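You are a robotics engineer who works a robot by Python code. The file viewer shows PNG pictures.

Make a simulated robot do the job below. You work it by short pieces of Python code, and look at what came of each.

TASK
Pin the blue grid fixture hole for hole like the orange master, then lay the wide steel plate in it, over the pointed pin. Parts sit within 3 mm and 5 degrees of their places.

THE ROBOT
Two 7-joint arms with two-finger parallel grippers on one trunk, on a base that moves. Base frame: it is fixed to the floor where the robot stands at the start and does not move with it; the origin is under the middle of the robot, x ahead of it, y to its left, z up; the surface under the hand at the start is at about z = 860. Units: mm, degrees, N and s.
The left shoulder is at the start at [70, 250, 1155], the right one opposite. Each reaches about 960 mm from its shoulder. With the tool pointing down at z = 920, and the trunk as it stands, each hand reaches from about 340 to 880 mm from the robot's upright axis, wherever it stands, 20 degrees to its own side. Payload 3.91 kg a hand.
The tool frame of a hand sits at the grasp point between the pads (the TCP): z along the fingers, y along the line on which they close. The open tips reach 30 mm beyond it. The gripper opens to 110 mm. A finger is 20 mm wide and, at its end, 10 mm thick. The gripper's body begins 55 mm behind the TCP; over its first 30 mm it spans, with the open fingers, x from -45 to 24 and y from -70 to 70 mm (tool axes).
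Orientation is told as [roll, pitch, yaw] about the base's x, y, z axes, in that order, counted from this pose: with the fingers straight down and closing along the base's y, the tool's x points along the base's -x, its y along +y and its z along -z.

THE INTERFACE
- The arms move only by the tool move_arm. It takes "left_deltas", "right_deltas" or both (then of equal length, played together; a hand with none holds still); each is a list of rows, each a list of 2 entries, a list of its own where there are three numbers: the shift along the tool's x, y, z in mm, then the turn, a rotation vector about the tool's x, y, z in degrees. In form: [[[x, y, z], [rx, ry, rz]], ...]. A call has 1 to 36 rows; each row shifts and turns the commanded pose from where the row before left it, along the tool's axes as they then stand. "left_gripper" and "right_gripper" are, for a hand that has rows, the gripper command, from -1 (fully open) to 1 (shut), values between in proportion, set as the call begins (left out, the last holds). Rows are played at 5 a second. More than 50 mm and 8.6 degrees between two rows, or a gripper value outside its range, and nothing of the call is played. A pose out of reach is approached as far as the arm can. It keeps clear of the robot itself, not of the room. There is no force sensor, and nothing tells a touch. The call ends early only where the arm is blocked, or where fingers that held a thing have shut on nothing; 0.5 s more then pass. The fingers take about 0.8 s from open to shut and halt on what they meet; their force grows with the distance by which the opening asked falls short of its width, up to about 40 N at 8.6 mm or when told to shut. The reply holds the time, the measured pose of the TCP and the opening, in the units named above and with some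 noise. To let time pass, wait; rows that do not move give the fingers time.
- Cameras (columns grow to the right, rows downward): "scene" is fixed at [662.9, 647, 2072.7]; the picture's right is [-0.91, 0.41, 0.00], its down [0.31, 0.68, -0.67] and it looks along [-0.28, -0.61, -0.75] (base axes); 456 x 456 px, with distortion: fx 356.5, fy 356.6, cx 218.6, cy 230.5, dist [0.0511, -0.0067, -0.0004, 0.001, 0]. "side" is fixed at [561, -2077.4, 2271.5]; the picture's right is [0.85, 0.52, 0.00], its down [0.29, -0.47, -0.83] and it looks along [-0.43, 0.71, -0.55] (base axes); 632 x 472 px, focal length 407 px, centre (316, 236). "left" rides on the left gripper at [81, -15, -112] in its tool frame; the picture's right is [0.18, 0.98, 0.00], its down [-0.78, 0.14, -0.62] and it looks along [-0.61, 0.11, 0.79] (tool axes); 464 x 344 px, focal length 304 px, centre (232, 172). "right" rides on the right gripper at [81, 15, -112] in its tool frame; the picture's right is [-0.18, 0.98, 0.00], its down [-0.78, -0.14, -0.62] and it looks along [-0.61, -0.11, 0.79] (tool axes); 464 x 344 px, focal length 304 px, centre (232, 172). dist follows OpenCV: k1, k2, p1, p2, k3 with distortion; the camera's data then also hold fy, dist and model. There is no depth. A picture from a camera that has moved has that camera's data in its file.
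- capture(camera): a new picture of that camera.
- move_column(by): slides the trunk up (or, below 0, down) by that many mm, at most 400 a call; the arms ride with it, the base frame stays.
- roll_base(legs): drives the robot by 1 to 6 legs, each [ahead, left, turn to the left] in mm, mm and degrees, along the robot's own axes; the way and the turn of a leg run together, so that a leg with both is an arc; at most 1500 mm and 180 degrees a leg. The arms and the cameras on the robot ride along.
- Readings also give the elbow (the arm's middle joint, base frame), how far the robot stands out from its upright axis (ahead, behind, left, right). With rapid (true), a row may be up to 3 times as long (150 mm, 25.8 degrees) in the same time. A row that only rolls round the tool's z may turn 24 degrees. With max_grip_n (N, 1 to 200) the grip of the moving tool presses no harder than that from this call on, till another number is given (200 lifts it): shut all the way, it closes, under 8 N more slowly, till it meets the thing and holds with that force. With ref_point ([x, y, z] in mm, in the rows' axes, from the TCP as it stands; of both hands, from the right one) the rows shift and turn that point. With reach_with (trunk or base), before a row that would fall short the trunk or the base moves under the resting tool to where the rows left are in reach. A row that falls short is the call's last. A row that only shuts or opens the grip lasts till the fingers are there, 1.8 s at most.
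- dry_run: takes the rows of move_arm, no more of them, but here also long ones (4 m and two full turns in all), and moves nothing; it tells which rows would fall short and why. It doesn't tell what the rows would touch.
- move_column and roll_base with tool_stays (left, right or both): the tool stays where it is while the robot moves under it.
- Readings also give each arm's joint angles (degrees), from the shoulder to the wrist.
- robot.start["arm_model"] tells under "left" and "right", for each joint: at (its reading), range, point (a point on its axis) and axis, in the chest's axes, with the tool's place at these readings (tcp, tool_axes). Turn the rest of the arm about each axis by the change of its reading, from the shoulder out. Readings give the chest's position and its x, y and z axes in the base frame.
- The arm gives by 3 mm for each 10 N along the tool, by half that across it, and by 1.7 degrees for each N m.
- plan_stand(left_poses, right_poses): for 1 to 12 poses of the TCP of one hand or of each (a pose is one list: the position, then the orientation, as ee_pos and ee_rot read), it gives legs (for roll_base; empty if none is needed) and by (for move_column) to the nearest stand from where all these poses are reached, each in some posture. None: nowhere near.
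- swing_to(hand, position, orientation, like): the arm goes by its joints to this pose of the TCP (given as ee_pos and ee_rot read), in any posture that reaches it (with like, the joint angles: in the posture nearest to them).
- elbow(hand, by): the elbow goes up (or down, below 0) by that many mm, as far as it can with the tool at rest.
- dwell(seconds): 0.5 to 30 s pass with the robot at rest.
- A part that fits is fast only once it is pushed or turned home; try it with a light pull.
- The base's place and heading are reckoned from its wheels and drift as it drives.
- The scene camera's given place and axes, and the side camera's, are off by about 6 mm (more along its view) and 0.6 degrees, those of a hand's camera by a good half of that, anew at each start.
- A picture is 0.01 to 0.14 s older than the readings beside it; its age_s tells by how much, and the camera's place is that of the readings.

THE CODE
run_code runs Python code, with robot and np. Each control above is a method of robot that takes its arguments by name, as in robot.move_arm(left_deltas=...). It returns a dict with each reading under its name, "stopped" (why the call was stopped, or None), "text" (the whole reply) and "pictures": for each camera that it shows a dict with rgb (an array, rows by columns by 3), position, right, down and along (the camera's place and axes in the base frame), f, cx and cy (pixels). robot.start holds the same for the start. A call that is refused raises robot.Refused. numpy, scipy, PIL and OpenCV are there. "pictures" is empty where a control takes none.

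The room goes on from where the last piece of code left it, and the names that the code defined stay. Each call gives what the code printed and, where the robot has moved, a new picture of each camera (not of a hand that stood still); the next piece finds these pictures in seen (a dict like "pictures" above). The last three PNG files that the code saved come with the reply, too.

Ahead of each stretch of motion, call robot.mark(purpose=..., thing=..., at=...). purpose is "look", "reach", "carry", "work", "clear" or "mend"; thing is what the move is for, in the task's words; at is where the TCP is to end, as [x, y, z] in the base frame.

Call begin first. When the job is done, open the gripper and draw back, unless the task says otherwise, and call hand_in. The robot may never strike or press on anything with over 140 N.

Request:
begin()

```text
The code runs in /workdir/runs/start0.
clock: 0.0
left_ee_pos: [512.9, 294.0, 1119.8]
left_ee_rot: [0.0, 0.0, 0.0]
left_opening: 109.9
left_joint angles: [86.8, 54.7, -60.9, 111.6, 98.4, -115.2, 58.2]
left_elbow: [316.9, 567.1, 1151.2]
right_ee_pos: [484.6, -130.8, 1148.6]
right_ee_rot: [0.0, 0.1, 0.0]
right_opening: 110.2
right_joint angles: [94.9, 34.8, -66.2, 112.1, -75.6, 112.8, -99.0]
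right_elbow: [407.5, -461.5, 1192.5]
trunk travel left (down, up): [-590.0, 350.0]
robot x, y, heading: [6.7, 2.4, 0.0]
stands out: [568.0, 290.0, 651.0, 542.0]
chest position: [3.2, 1.7, 1155.5]
chest axes: [[1.0, 0.0, -0.0038], [0.0, 1.0, -0.0006], [0.0038, 0.0006, 1.0]]
at 0 s; pictures: scene, right, left, side
```

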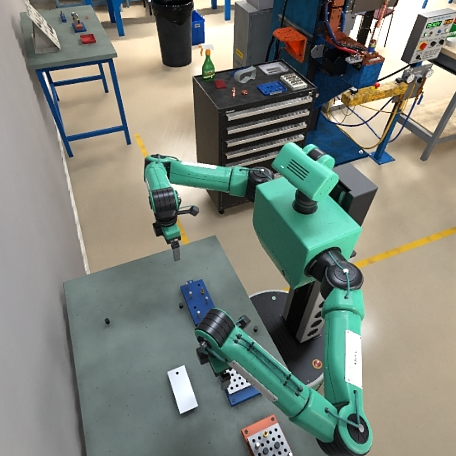

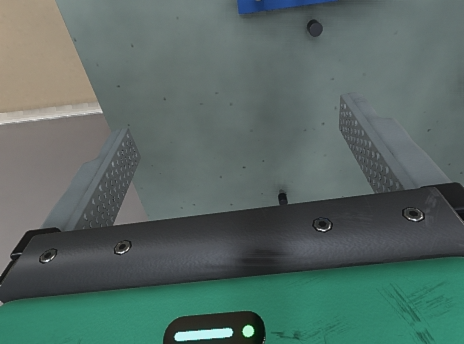

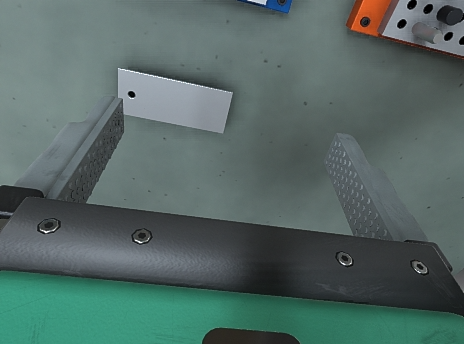

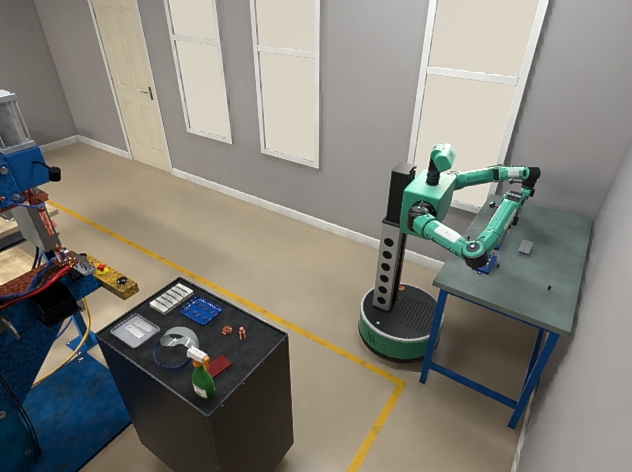

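```python
from PIL import Image
import cv2, json
st=robot.start
print(st.keys())
for k,v in st['pictures'].items():
    print(k,{a:(b if a!='rgb' else b.shape) for a,b in v.items()})
print(st['arm_model'])
def save(img,name,box=None,s=3):
    if box: img=img[box[1]:box[3],box[0]:box[2]]
    Image.fromarray(cv2.resize(np.ascontiguousarray(img),None,fx=s,fy=s,interpolation=cv2.INTER_CUBIC)).save(name)
P=st['pictures']
save(P['scene']['rgb'],'a.png',(150,260,310,456),6)
save(P['left']['rgb'],'b.png',None,2.5)
save(P['side']['rgb'],'c.png',(440,170,600,330),6)
```

```text
dict_keys(['stopped', 'text', 'clock', 'left_ee_pos', 'left_ee_rot', 'left_opening', 'left_joint angles', 'left_elbow', 'right_ee_pos', 'right_ee_rot', 'right_opening', 'right_joint angles', 'right_elbow', 'trunk travel left (down, up)', 'robot x, y, heading', 'stands out', 'chest position', 'chest axes', 'pictures', 'arm_model'])
scene {'position': array([ 662.9,  647. , 2072.7]), 'right': array([-0.9102,  0.4142,  0.    ]), 'down': array([ 0.3092,  0.6796, -0.6653]), 'along': array([-0.2755, -0.6055, -0.7466]), 'f': 356.5, 'cx': 218.6, 'cy': 230.5, 'fy': 356.6, 'dist': array([ 0.0511, -0.0067, -0.0004,  0.001 ,  0.    ]), 'model': 'radial', 'age_s': 0.031, 'rgb': (456, 456, 3)}
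right {'position': array([ 402.2, -115.3, 1260.3]), 'right': array([ 1.785e-01,  9.839e-01, -8.000e-04]), 'down': array([ 0.7763, -0.1403,  0.6145]), 'along': array([ 0.6045, -0.1104, -0.789 ]), 'f': 304.3, 'cx': 232.0, 'cy': 172.0, 'age_s': 0.038, 'rgb': (344, 464, 3)}
left {'position': array([ 431.2,  280.2, 1231. ]), 'right': array([-1.767e-01,  9.843e-01, -4.000e-04]), 'down': array([0.7768, 0.1397, 0.6139]), 'along': array([ 0.6043,  0.1081, -0.7893]), 'f': 304.3, 'cx': 232.0, 'cy': 172.0, 'age_s': 0.022, 'rgb': (344, 464, 3)}
side {'position': array([  561. , -2077.4,  2271.5]), 'right': array([0.8542, 0.52  , 0.    ]), 'down': array([ 0.2878, -0.4729, -0.8328]), 'along': array([-0.433 ,  0.7114, -0.5536]), 'f': 406.9, 'cx': 316.0, 'cy': 236.0, 'age_s': 0.021, 'rgb': (472, 632, 3)}
{'left': {'at': [86.84, 54.75, -60.87, 111.56, 98.4, -115.21, 58.2], 'range': [[-66.0, 170.0], [-23.0, 147.0], [-147.0, 147.0], [2.0, 144.0], [-164.0, 164.0], [-115.0, 115.0], [-172.0, 172.0]], 'point': [[65.6, 173.7, 0.7], [65.6, 249.3, 0.7], [134.8, 347.3, -2.8], [310.9, 565.9, -2.0], [383.2, 486.3, 51.5], [502.4, 292.8, 159.3], [502.8, 292.8, 104.3]], 'axis': [[0.0, -1.0, -0.0006], [0.0514, -0.0006, 0.9987], [-0.5764, -0.8166, 0.0292], [0.3521, -0.2805, -0.893], [-0.474, 0.7692, -0.4285], [-0.8498, -0.527, -0.006], [-0.0066, -0.0007, 1.0]], 'slides': [False, False, False, False, False, False, False], 'tcp': [503.7, 292.9, -30.6], 'tool_axes': [[-1.0, 0.0, -0.0066], [0.0, 1.0, 0.0007], [0.0066, 0.0007, -1.0]]}, 'right': {'at': [94.87, 34.81, -66.19, 112.08, -75.57, 112.8, -98.96], 'range': [[-66.0, 170.0], [-23.0, 147.0], [-147.0, 147.0], [2.0, 144.0], [-164.0, 164.0], [-115.0, 115.0], [-172.0, 172.0]], 'point': [[65.6, -175.1, 0.5], [65.6, -250.7, 0.4], [163.7, -319.2, 9.1], [402.4, -464.0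, 38.4], [437.9, -361.1, 89.2], [473.5, -132.1, 187.0], [473.9, -132.0, 132.0]], 'axis': [[0.0, -1.0, -0.0006], [0.0887, 0.0006, -0.9961], [0.8178, -0.5708, 0.0725], [-0.3107, -0.3321, 0.8906], [0.1413, 0.9104, 0.3887], [-0.9877, 0.1561, -0.0066], [0.0067, 0.0004, -1.0]], 'slides': [False, False, False, False, False, False, False], 'tcp': [474.8, -132.0, -3.0], 'tool_axes': [[-1.0, 0.0003, -0.0067], [0.0003, 1.0, 0.0004], [0.0067, 0.0004, -1.0]]}}
at 0 s; pictures: a.png, b.png, c.png
```

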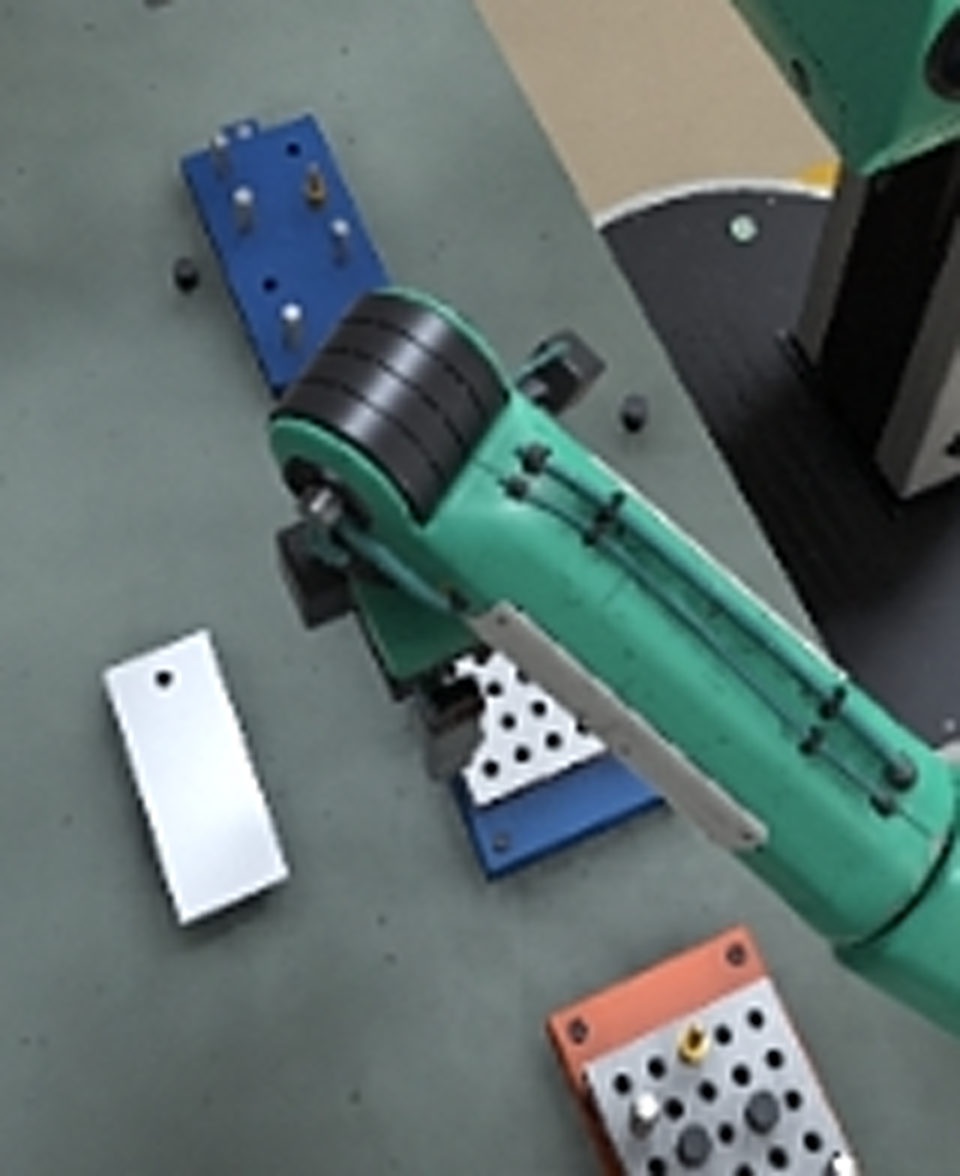

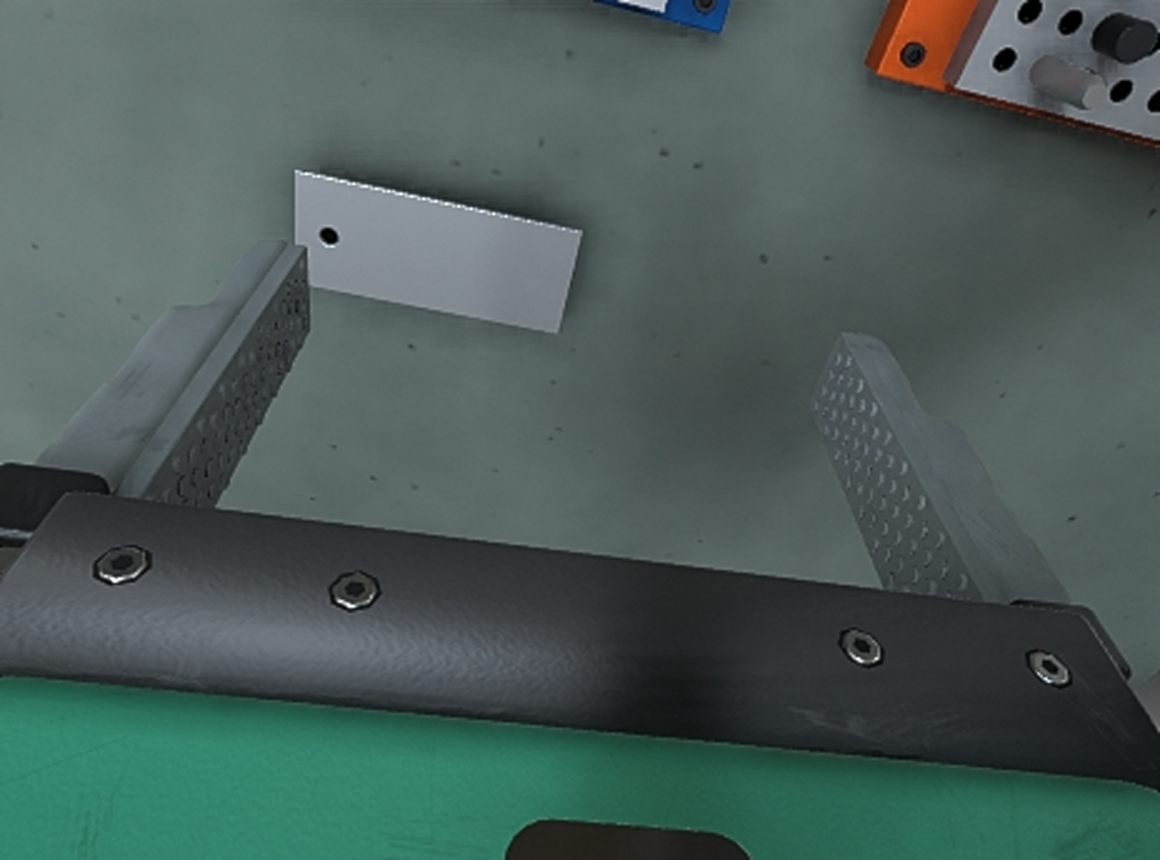

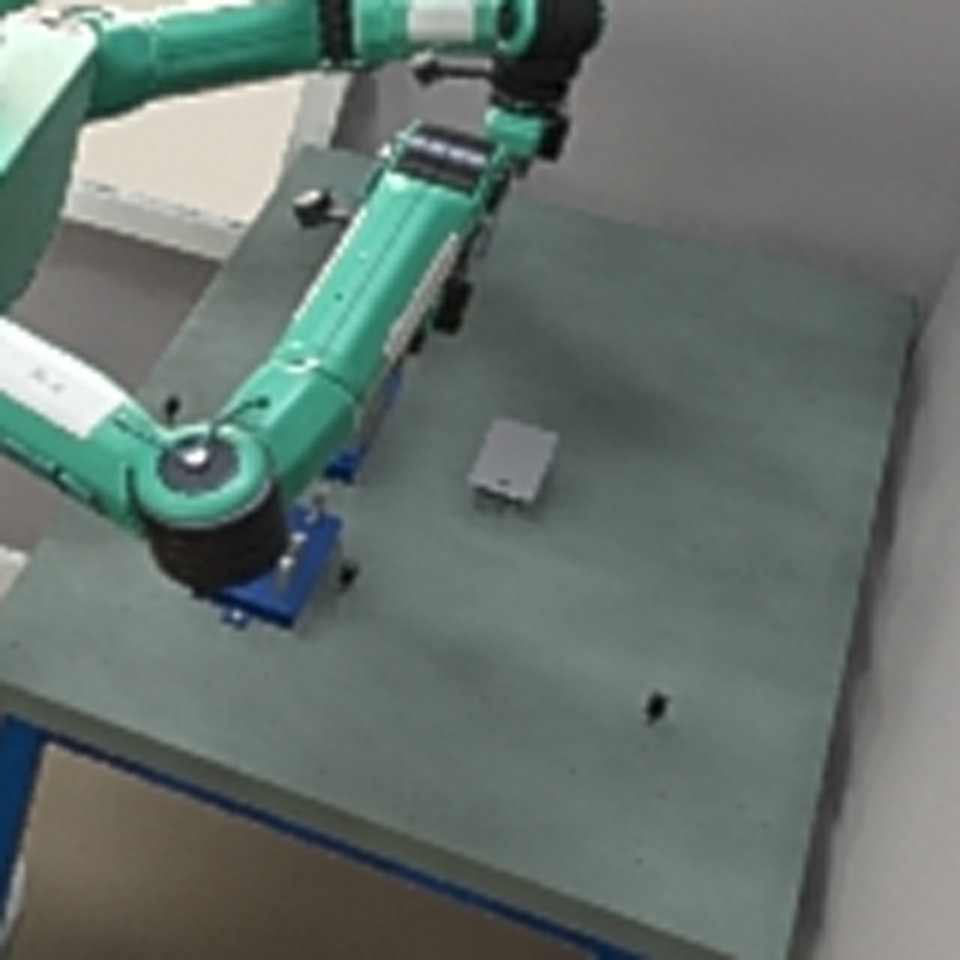

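```python
from scipy.spatial.transform import Rotation as Rot
def ray(p,u,v):
    fy=p.get('fy',p['f'])
    if 'dist' in p:
        K=np.array([[p['f'],0,p['cx']],[0,fy,p['cy']],[0,0,1.]])
        x,y=cv2.undistortPoints(np.array([[[u,v]]],float),K,np.array(p['dist']))[0,0]
    else: x,y=(u-p['cx'])/p['f'],(v-p['cy'])/fy
    d=x*np.array(p['right'])+y*np.array(p['down'])+np.array(p['along'])
    return np.array(p['position'],float),d/np.linalg.norm(d)
def onz(p,u,v,z):
    o,d=ray(p,u,v); return o+d*(z-o[2])/d[2]
def proj(p,X):
    X=np.atleast_2d(X)-p['position']
    c=np.stack([X@p['right'],X@p['down'],X@p['along']],1)
    x,y=c[:,0]/c[:,2],c[:,1]/c[:,2]
    if 'dist' in p:
        k1,k2,p1,p2,k3=p['dist'];r2=x*x+y*y;f=1+k1*r2+k2*r2*r2+k3*r2**3
        x,y=x*f+2*p1*x*y+p2*(r2+2*x*x),y*f+p1*(r2+2*y*y)+2*p2*x*y
    return np.stack([p['cx']+p['f']*x,p['cy']+p.get('fy',p['f'])*y],1)
def tri(obs):
    A=np.zeros((3,3));b=np.zeros(3);R=[]
    for p,u,v in obs:
        o,d=ray(p,u,v);M=np.eye(3)-np.outer(d,d);A+=M;b+=M@o;R.append((M,o))
    X=np.linalg.solve(A,b);return X,[np.linalg.norm(M@(X-o)) for M,o in R]
np.set_printoptions(precision=1,suppress=True)
S=P['scene']
def sc(u,v): return 150+u/6-0.5+1/12,260+v/6-0.5+1/12
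for n,(u,v,z) in dict(rackA=(183,160,880),rackB=(310,115,880),rackC=(275,390,880),blk1=(186,275,875),blk2=(633,412,875),pl1=(105,670,890),pl2=(206,631,890),pl3=(288,875,890),pl4=(183,922,890),hole=(163,678,890),fixcorner=(490,878,870),mast1=(548,1020,880),mast2=(745,928,880),gold=(694,1045,900)).items():
    print(n,onz(S,*sc(u,v),z))
print('blk3',onz(S,107,321,875))
L=P['left']
print(tri([(S,*sc(163,678)),(L,329/2.5,236/2.5),(P['side'],440+507/6,170+483/6)]))
print(tri([(S,*sc(206,631)),(L,296/2.5,170/2.5)]))
print(tri([(S,*sc(288,875)),(L,582/2.5,231/2.5)]))
print(tri([(S,*sc(183,922)),(L,558/2.5,333/2.5)]))
print(tri([(S,*sc(186,270)),(P['right'],315,29),(P['side'],440+347/6,170+570/6)]))
save(P['scene']['rgb'],'a.png',(230,400,310,456),12)
save(P['right']['rgb'],'b.png',None,2.5)
save(P['scene']['rgb'],'c.png',(170,270,230,330),14)
```

```text
rackA [ 482.  -116.1  880. ]
rackB [ 392.8 -114.   880. ]
rackC [488.   59.9 880. ]
blk1 [509.1 -38.5 875. ]
blk2 [296.7 159.5 875. ]
pl1 [635.  178.7 890. ]
pl2 [577.6 181.9 890. ]
pl3 [583.  315.1 890. ]
pl4 [639.3 313.2 890. ]
hole [607.7 195.9 890. ]
fixcorner [486.7 354.3 870. ]
mast1 [490.1 426.1 880. ]
mast2 [380.4 430.5 880. ]
gold [433.6 468.  900. ]
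blk3 [774.9 -90.5 875. ]
(array([600.8, 193.2, 891.2]), [np.float64(7.558361552573946), np.float64(4.477589096918045), np.float64(4.812597518671214)])
(array([576.5, 171.8, 870.6]), [np.float64(2.3131559465575657), np.float64(2.313155946557609)])
(array([582.3, 309. , 871.2]), [np.float64(0.9767771976118085), np.float64(0.9767771976117177)])
(array([639.9, 307.1, 874.3]), [np.float64(1.8239986331360152), np.float64(1.8239986331361642)])
(array([500.9, -35.2, 892. ]), [np.float64(9.332726039188035), np.float64(3.552707117589606), np.float64(9.554527381112644)])
at 0 s; pictures: a.png, b.png, c.png
```

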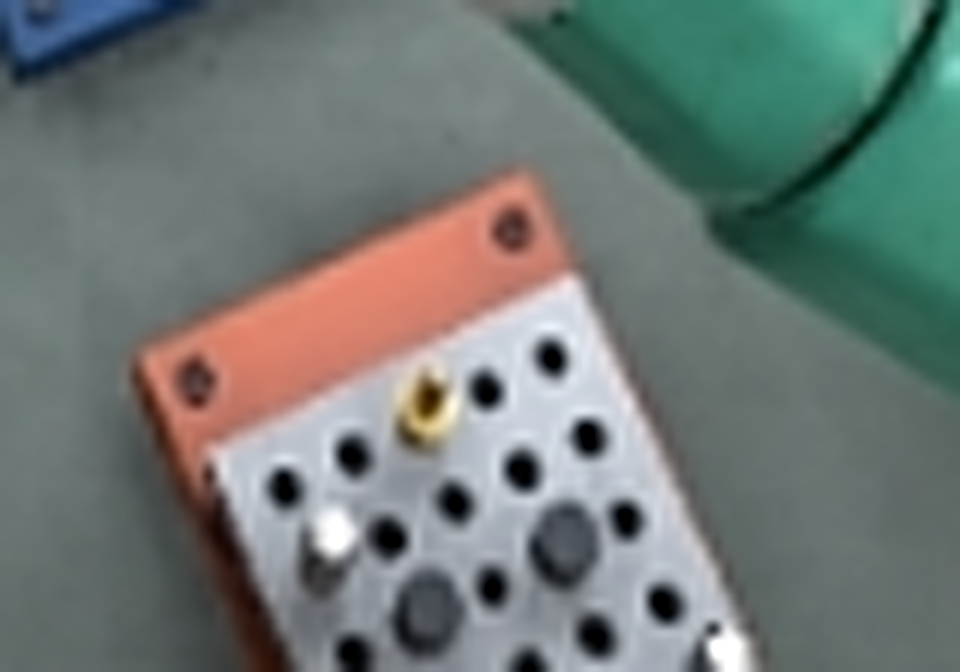

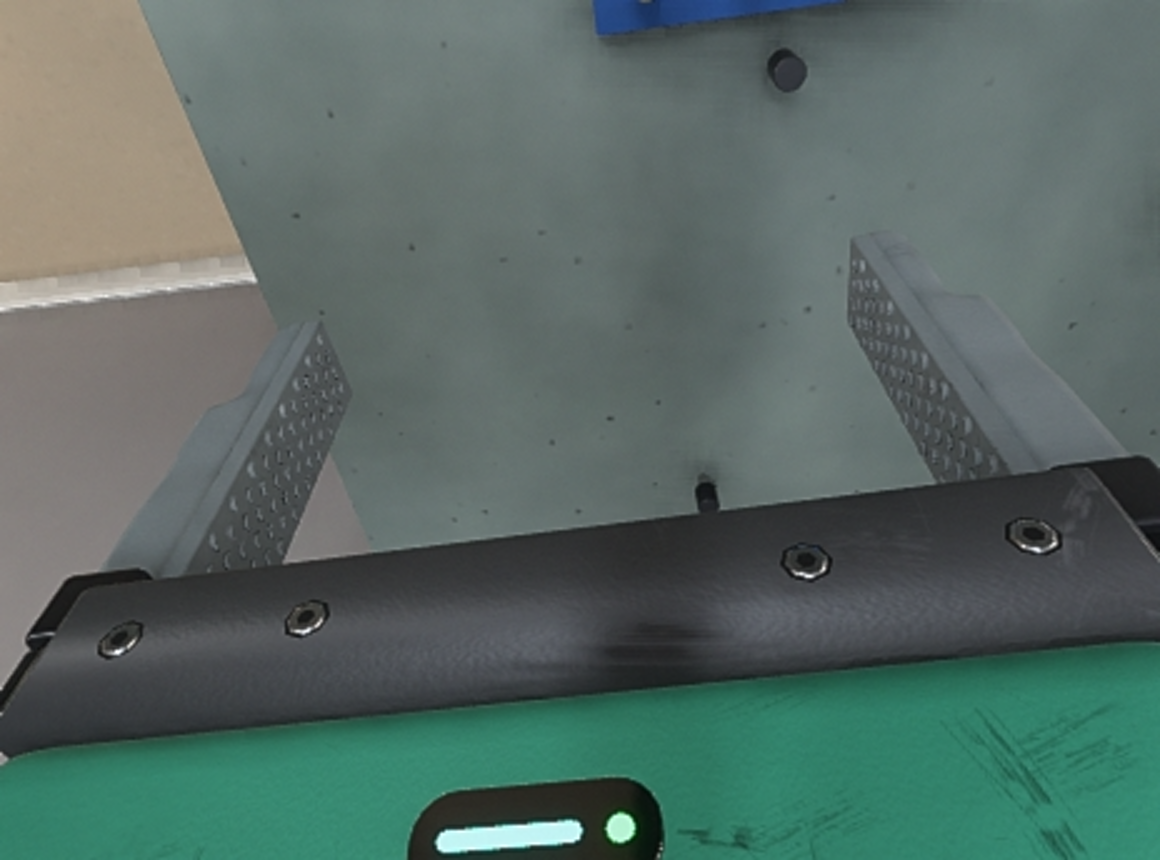

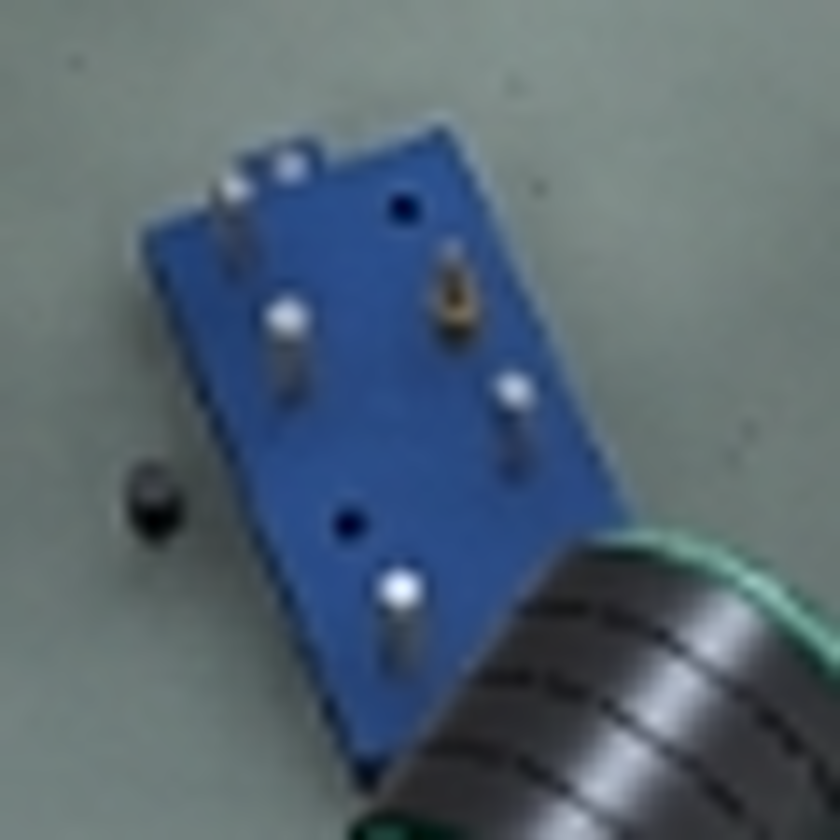

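```python
R0=np.diag([-1.,1,-1])
def Rof(rpy): return Rot.from_euler('xyz',rpy,degrees=True).as_matrix()@R0
def rpy_of(R): return Rot.from_matrix(R@R0.T).as_euler('xyz',degrees=True)
cmd={h:(np.array(st[h+'_ee_pos'],float),Rof(st[h+'_ee_rot'])) for h in('left','right')}
last=st
def seg(p0,Ra,p1,Rb,v=40,w=7,ease=True):
    rv=Rot.from_matrix(Ra.T@Rb).as_rotvec()
    d=np.linalg.norm(p1-p0);a=np.degrees(np.linalg.norm(rv))
    n=max(1,int(np.ceil(max(d/v,a/w))))
    if ease and n>=2:
        wts=np.array([.5]+[1]*(n-1)+[.5])
    else: wts=np.ones(n)
    s=np.cumsum(wts)/wts.sum()
    return [(p0+(p1-p0)*t,Ra@Rot.from_rotvec(rv*t).as_matrix()) for t in s]
def rows_of(start,poses):
    p,R=start;rows=[]
    for q,Q in poses:
        rows.append([[float(x) for x in R.T@(q-p)],[float(x) for x in Rot.from_matrix(R.T@Q).as_rotvec(degrees=True)]]);p,R=q,Q
    return rows
def show(r,h):
    print(h,'t',r['clock'],'pos',np.array(r[h+'_ee_pos']),'rot',np.array(r[h+'_ee_rot']),'open',r[h+'_opening'],'cmd',cmd[h][0],'stopped',r['stopped'],'q',np.array(r[h+'_joint angles']))
def play(h,poses,grip=None,dry=False,**kw):
    global last
    a={h+'_deltas':rows_of(cmd[h],poses)}
    if dry:
        r=robot.dry_run(**a);print(r['text']);return r
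    if grip is not None:a[h+'_gripper']=float(grip)
    r=robot.move_arm(**a,**kw);last=r
    cmd[h]=poses[-1];show(r,h)
    if r['stopped']: print(r['text'])
    return r
def go(h,pos,rpy=None,v=40,w=7,**kw):
    Rb=cmd[h][1] if rpy is None else Rof(rpy)
    return play(h,seg(*cmd[h],np.array(pos,float),Rb,v,w),**kw)
def g_of(mm): return 1-2*mm/110.
r=go('left',[395,530,1030],[0,0,0],dry=True)
```

```text
every row is in reach
at 0 s; pictures: scene, side
```

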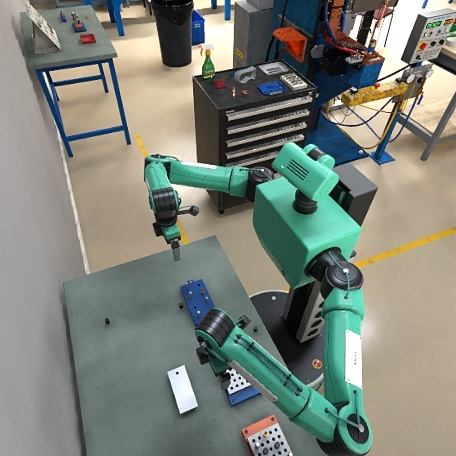

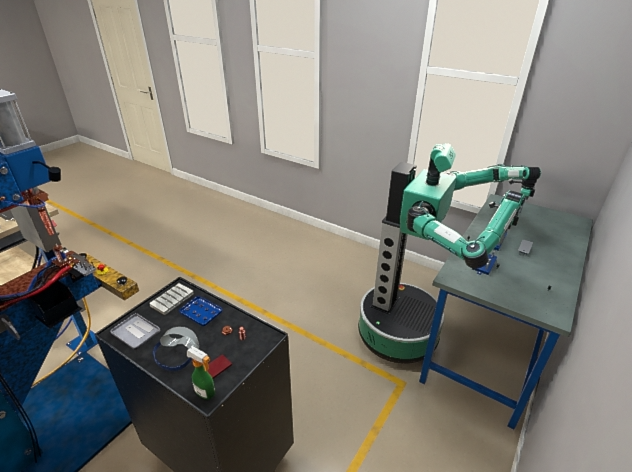

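```python
robot.mark(purpose="look",thing="orange master",at=[395,530,1030])
r=go('left',[395,530,1030],[0,0,0])
print(r['text'])
def cap(c):
    r=robot.capture(camera=c);p=r['pictures'][c];return p
M1=cap('left');S1=cap('scene')
print({a:b for a,b in M1.items() if a!='rgb'})
save(M1['rgb'],'a.png',(80,0,400,230),4)
save(S1['rgb'],'b.png',(160,260,300,420),7)
```

```text
left t 2.7 pos [ 395.   529.5 1031.3] rot [-0.1  0.   0. ] open 109.9 cmd [ 395.  530. 1030.] stopped None q [ 84.9  96.3 -74.3 118.2  95.5 -99.1  22.4]
clock: 2.7
left_ee_pos: [395.0, 529.5, 1031.3]
left_ee_rot: [-0.1, 0.0, 0.0]
left_opening: 109.9
left_joint angles: [84.9, 96.3, -74.3, 118.2, 95.5, -99.1, 22.4]
left_elbow: [45.9, 649.0, 1163.3]
right_ee_pos: [483.4, -130.4, 1148.0]
right_ee_rot: [-0.1, 0.1, 0.0]
right_opening: 110.2
right_joint angles: [95.1, 34.8, -66.4, 111.8, -75.4, 112.7, -99.2]
right_elbow: [406.7, -460.4, 1192.6]
left joints allow a turn about the tool's z of: [190.0, -150.0]
trunk travel left (down, up): [-590.0, 350.0]
robot x, y, heading: [6.7, 2.4, 0.0]
stands out: [529.0, 290.0, 720.0, 541.0]
chest position: [3.9, 0.9, 1154.1]
chest axes: [[1.0, 0.0001, -0.0029], [-0.0001, 1.0, -0.0012], [0.0029, 0.0012, 1.0]]
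{'position': array([ 312.8,  515.4, 1142. ]), 'right': array([-0.2,  1. , -0. ]), 'down': array([0.8, 0.1, 0.6]), 'along': array([ 0.6,  0.1, -0.8]), 'f': 304.3, 'cx': 232.0, 'cy': 172.0, 'age_s': 0.024}
at 3 s; pictures: scene, left, side, a.png, b.png
```

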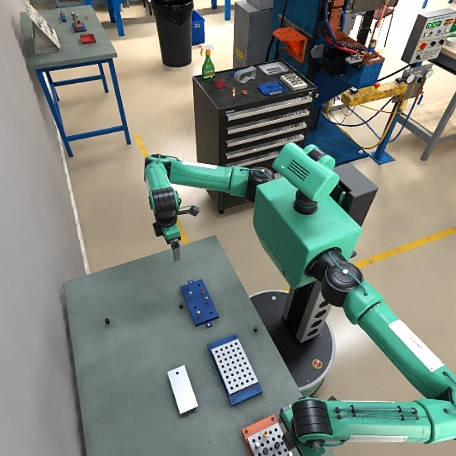

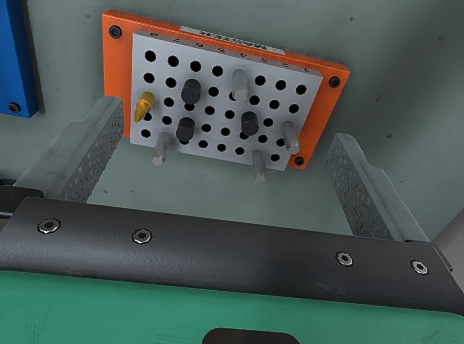

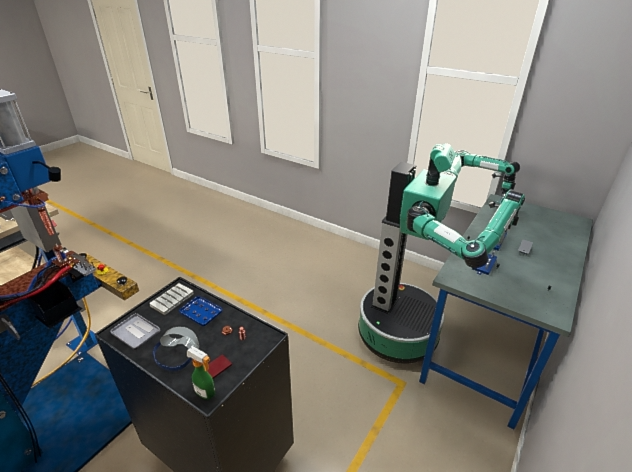

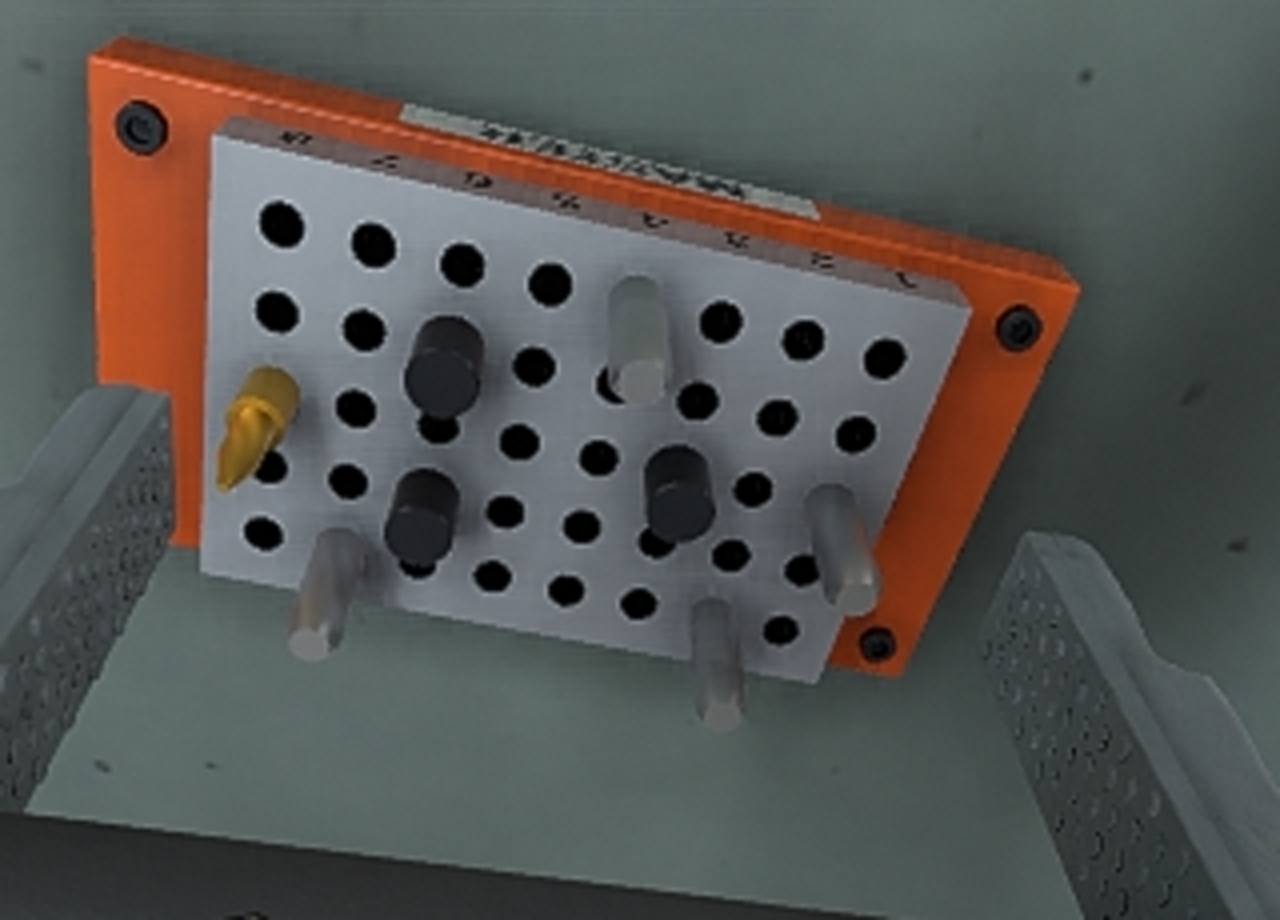

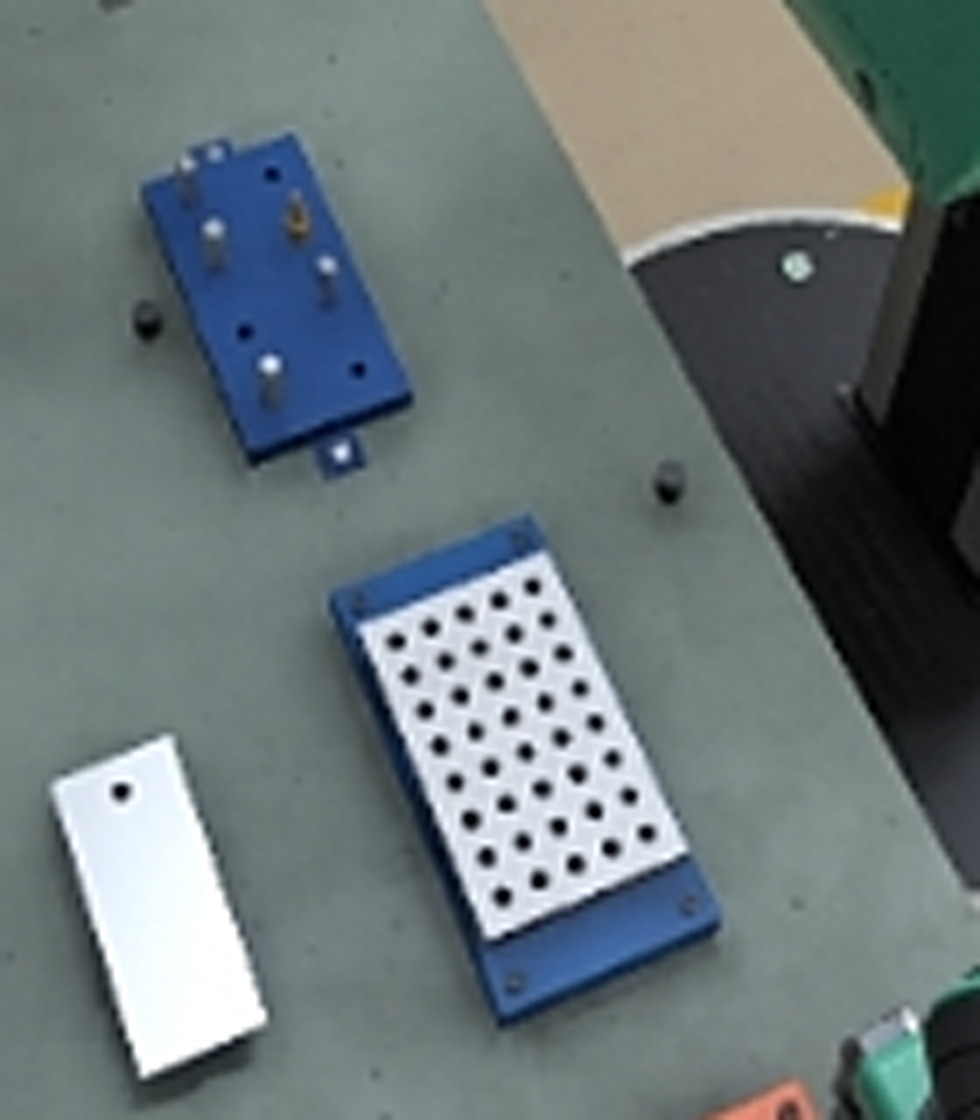

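```python
from scipy.optimize import least_squares
def capn(c,n=4):
    ps=[cap(c) for _ in range(n)]
    p=dict(ps[0]);p['rgb']=np.mean([q['rgb'].astype(float) for q in ps],0).round().astype(np.uint8)
    for k in('position','right','down','along'):p[k]=np.mean([q[k] for q in ps],0)
    p['sd']=np.std([q['position'] for q in ps],0)
    return p
M1=capn('left',5);S1=capn('scene',5);D1=capn('side',5);Rt1=capn('right',5)
print(M1['sd'])
def darkc(img,u,v,r):
    g=img.astype(float).mean(2)
    for _ in range(3):
        yy,xx=np.mgrid[0:g.shape[0],0:g.shape[1]]
        d=np.hypot(xx-u,yy-v);m=d<=r
        bg=np.median(g[(d>r-1)&(d<=r+1)]);lo=g[m].min()
        w=np.clip((bg*0.8+lo*.2-g)/(0.6*(bg-lo)),0,1)*m
        u,v=(w*xx).sum()/w.sum(),(w*yy).sum()/w.sum()
    return u,v,2*np.sqrt(w.sum()/np.pi)
mh={(0,0):(282,224),(1,0):(373,245),(2,0):(462,265),(3,0):(550,284),(5,0):(721,322),(6,0):(803,340),(7,0):(884,358),(0,1):(277,311),(1,1):(364,330),(3,1):(534,366),(5,1):(697,401),(6,1):(777,418),(7,1):(855,434),(1,2):(355,408),(3,2):(519,442),(4,2):(598,457),(6,2):(753,489),(1,3):(347,481),(3,3):(505,511),(4,3):(581,526),(6,3):(731,555),(0,4):(263,533),(3,4):(492,576),(4,4):(565,590),(5,4):(638,604),(7,4):(780,630)}
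mo={k:darkc(M1['rgb'],80+u/4-.4,v/4-.4,7.5) for k,(u,v) in mh.items()}
def gridpt(g,i,j,pitch=20):
    x,y,z,a=g[:4];a=np.radians(a)
    ex=np.array([np.cos(a),np.sin(a),0]);ey=np.array([-np.sin(a),np.cos(a),0])
    return np.array([x,y,z])+ex*(j-2)*pitch+ey*(i-3.5)*pitch
def fitgrid(p,obs,g0,pitch=20):
    f=lambda g:np.concatenate([proj(p,gridpt(g,*k,pitch))[0]-o[:2] for k,o in obs.items()])
    s=least_squares(f,g0);return s.x,np.sqrt(np.mean(s.fun**2))
np.set_printoptions(precision=2,suppress=True)
for pt in(18,19,20): print(pt,fitgrid(M1,mo,[435,530,890,0],pt))
# blue fixture in scene
H=cv2.getPerspectiveTransform(np.float32([[0,0],[0,4],[7,0],[7,4]]),np.float32([[532,586],[396,640],[646,832],[502,896]])/7+np.float32([159.6,259.6]))
so={}
for i in range(8):
    for j in range(5):
        u,v=cv2.perspectiveTransform(np.float32([[[i,j]]]),H)[0,0];so[i,j]=darkc(S1['rgb'],u,v,2.5)
for pt in(18,19,20): print(pt,fitgrid(S1,so,[435,250,890,0],pt))
print(tri([(S1,230+551/12-.46,400+357/12-.46),(M1,*mo[0,0][:2])]),tri([(S1,230+285/12-.46,400+487/12-.46),(M1,*mo[0,4][:2]),(L,1004/2.5-.3,59/2.5-.3)]),tri([(M1,*mo[0,4][:2]),(L,1004/2.5-.3,59/2.5-.3)]))
print(mo[0,0],mo[3,0])
save(M1['rgb'],'a.png',(125,60,275,190),7)
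im=np.hstack([cv2.resize(x,(400,400),interpolation=cv2.INTER_CUBIC) for x in [Rt1['rgb'][180:220,262:302],Rt1['rgb'][8:48,295:335],S1['rgb'][311:331,97:117]]])
im2=np.hstack([cv2.resize(x,(400,400),interpolation=cv2.INTER_CUBIC) for x in [D1['rgb'][278:298,539:559],D1['rgb'][255:275,488:508],S1['rgb'][319:339,245:265]]])
Image.fromarray(np.vstack([im,im2])).save('b.png')
save(D1['rgb'],'c.png',(460,220,560,300),10)
```

```text
[0. 0. 0.]
18 (array([437.11, 526.14, 895.75,  -2.43]), np.float64(0.08467982249908569))
19 (array([444.02, 526.74, 882.07,  -2.43]), np.float64(0.08467982249909423))
20 (array([450.93, 527.34, 868.39,  -2.43]), np.float64(0.084679822499113))
18 (array([429.13, 251.73, 897.86,  -1.96]), np.float64(0.04860810827567863))
19 (array([416.14, 229.77, 832.59,  -1.96]), np.float64(0.0486081082756742))
20 (array([403.15, 207.81, 767.33,  -1.96]), np.float64(0.04860810827568418))
(array([399.2 , 466.85, 893.86]), [np.float64(2.465493925689446), np.float64(2.4654939256896213)]) (array([471.3 , 463.53, 892.63]), [np.float64(3.1214415508871074), np.float64(2.682284465402753), np.float64(1.1107161395558685)]) (array([470.39, 461.36, 895.45]), [np.float64(0.3260591693260274), np.float64(0.32605916932623613)])
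(np.float64(149.98020068691494), np.float64(55.7663815745168), np.float64(11.17113619229847)) (np.float64(217.13915012961272), np.float64(70.72681347264862), np.float64(10.764384545304361))
at 3 s; pictures: a.png, b.png, c.png
```

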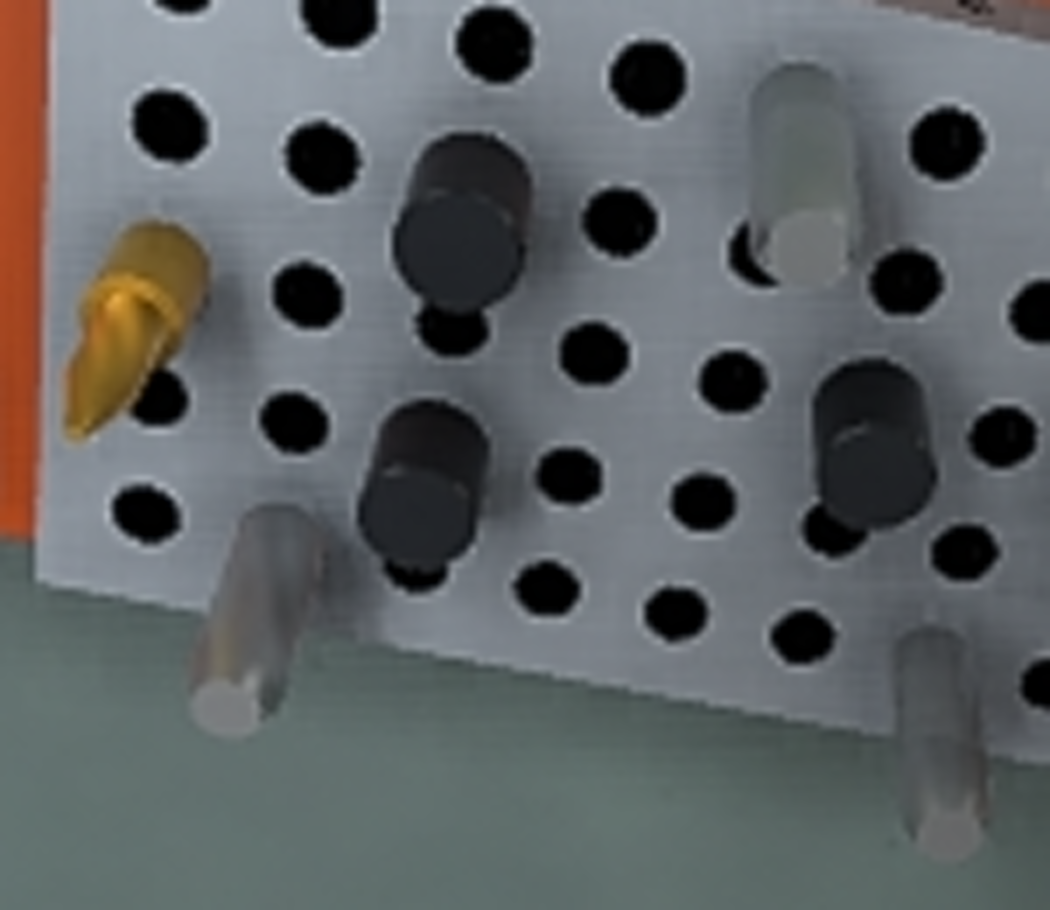

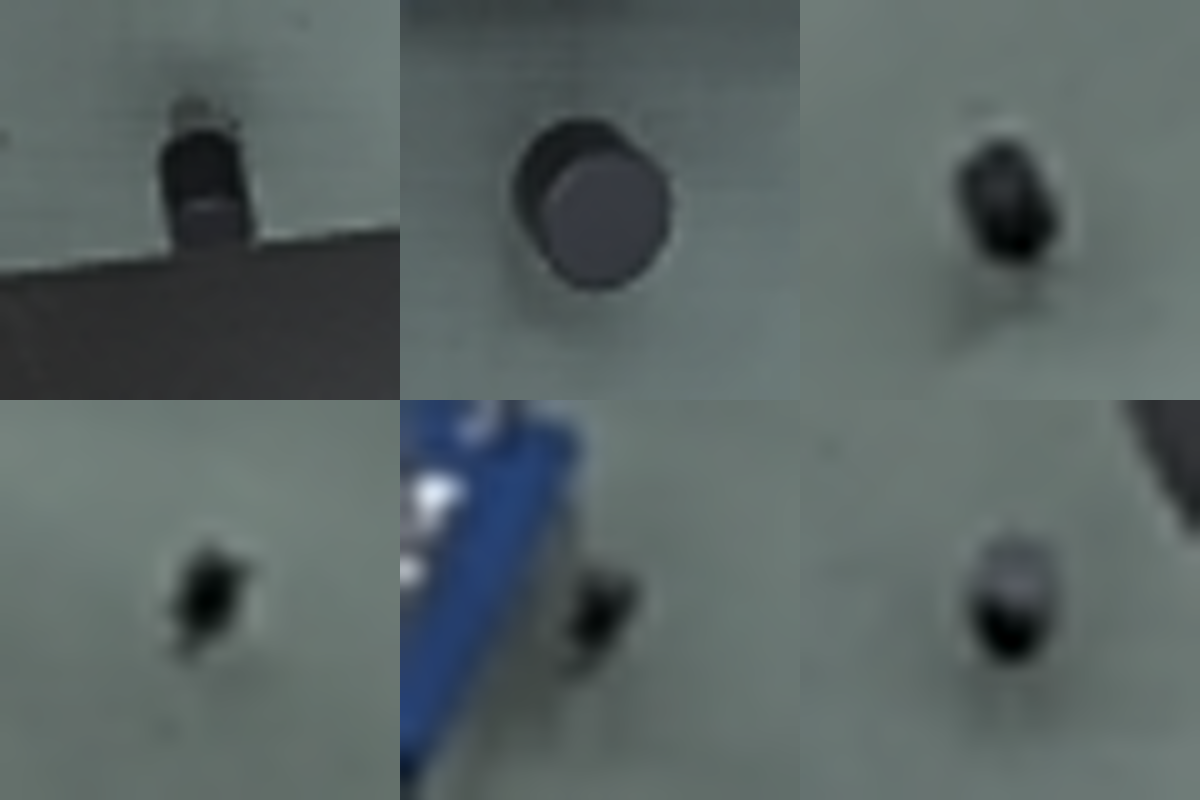

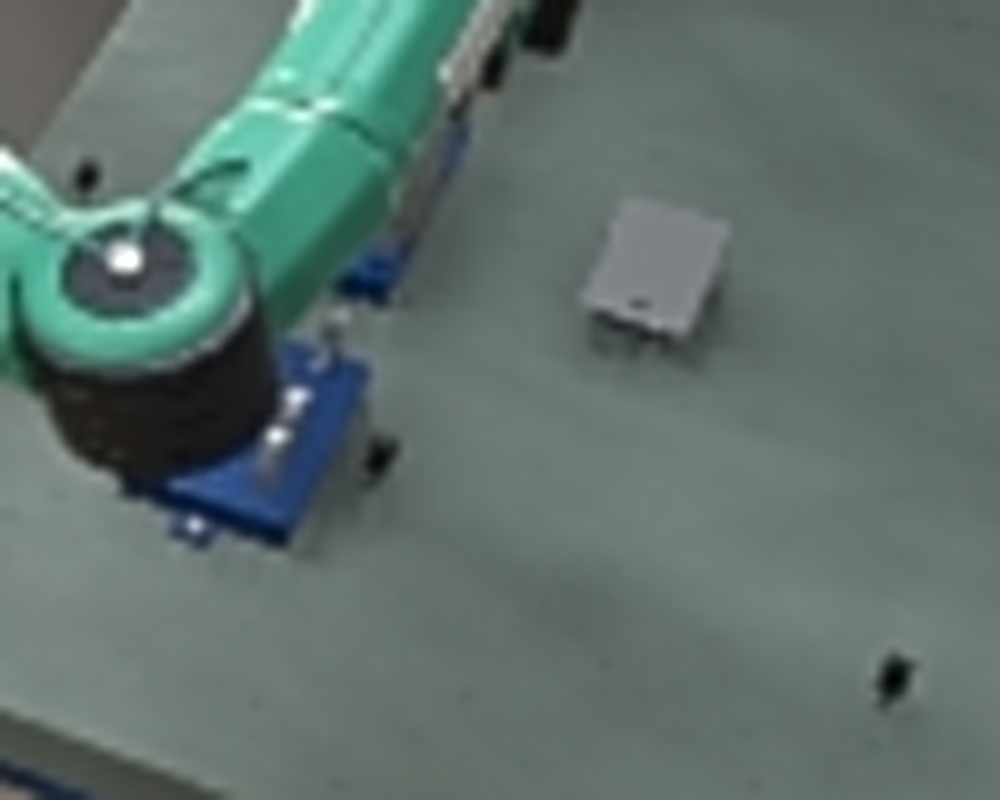

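```python
GM,_=fitgrid(M1,mo,[435,530,890,0],18)
GS,_=fitgrid(S1,so,[435,250,890,0],18)
def gp(g,i,j):return gridpt(g,i,j,18)
def circ(c,d,n=48,R=np.eye(3)):
    t=np.linspace(0,2*np.pi,n+1);return np.array(c)+(np.stack([np.cos(t),np.sin(t),0*t],1)*d/2)@R.T
def overlay(p,curves,name,box,s,gain=1,ret=False):
    box=[max(0,int(box[0])),max(0,int(box[1])),int(box[2]),int(box[3])]
    img=cv2.resize(np.ascontiguousarray(p['rgb'][box[1]:box[3],box[0]:box[2]]),None,fx=s,fy=s,interpolation=cv2.INTER_CUBIC)
    if gain!=1: img=(255*(img/255.)**(1/gain)).astype(np.uint8)
    for c in curves:
        q=(proj(p,c)-box[:2]+.5)*s-.5
        cv2.polylines(img,[np.round(q*16).astype(np.int32)],False,(255,0,0),1,cv2.LINE_AA,4)
    if ret:return img
    Image.fromarray(img).save(name)
def hgt(p,X,u,v):
    s=least_squares(lambda h:proj(p,X+[0,0,h[0]])[0]-[u,v],[20]);return s.x,s.fun
z7=lambda u,v:(125+(u+.5)/7-.5,60+(v+.5)/7-.5)
for k,uv in {(2,1):(459,250),(2,3):(419,520),(5,2):(876,477),(4,0):(808,250),(1,4):(227,707),(6,4):(948,833),(0,2):(78,432)}.items():
    print(k,hgt(M1,gp(GM,*k),*z7(*uv)))
print(hgt(M1,gp(GM,0,2),*z7(130,323)))
cv=[]
for k in[(2,1),(2,3),(5,2)]: cv+=[circ(gp(GM,*k),14),circ(gp(GM,*k)+[0,0,18],14)]
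for k in[(4,0),(1,4),(6,4),(7,2)]: cv+=[circ(gp(GM,*k),11),circ(gp(GM,*k)+[0,0,38],11)]
cv+=[circ(gp(GM,0,2),12),circ(gp(GM,0,2)+[0,0,16],12),circ(gp(GM,0,2)+[0,0,28],8),circ(gp(GM,3,1),8.6),circ(gp(GM,3,2),9)]
overlay(M1,cv,'a.png',(125,60,225,170),10,1.3)
overlay(M1,cv,'b.png',(210,60,310,190),9,1.3)
for k in [(0,0),(3,0),(3,2),(4,4)]:
    q=proj(M1,circ(gp(GM,*k),10,200));print(k,10*mo[k][2]/(2*np.sqrt(cv2.contourArea(q.astype(np.float32))/np.pi)))
```

```text
(2, 1) (array([17.1]), array([-0.41, -0.11]))
(2, 3) (array([17.77]), array([-0.44, -0.11]))
(5, 2) (array([17.32]), array([-0.18,  0.02]))
(4, 0) (array([39.27]), array([-0.6 ,  0.03]))
(1, 4) (array([38.58]), array([-0.14, -0.05]))
(6, 4) (array([38.26]), array([-0.02,  0.  ]))
(0, 2) (array([42.06]), array([-0.47, -0.24]))
(array([16.07]), array([0.09, 0.05]))
(0, 0) 8.731370523640287
(3, 0) 8.795893723781788
(3, 2) 8.775473304435662
(4, 4) 8.666238320144064
at 3 s; pictures: a.png, b.png
```

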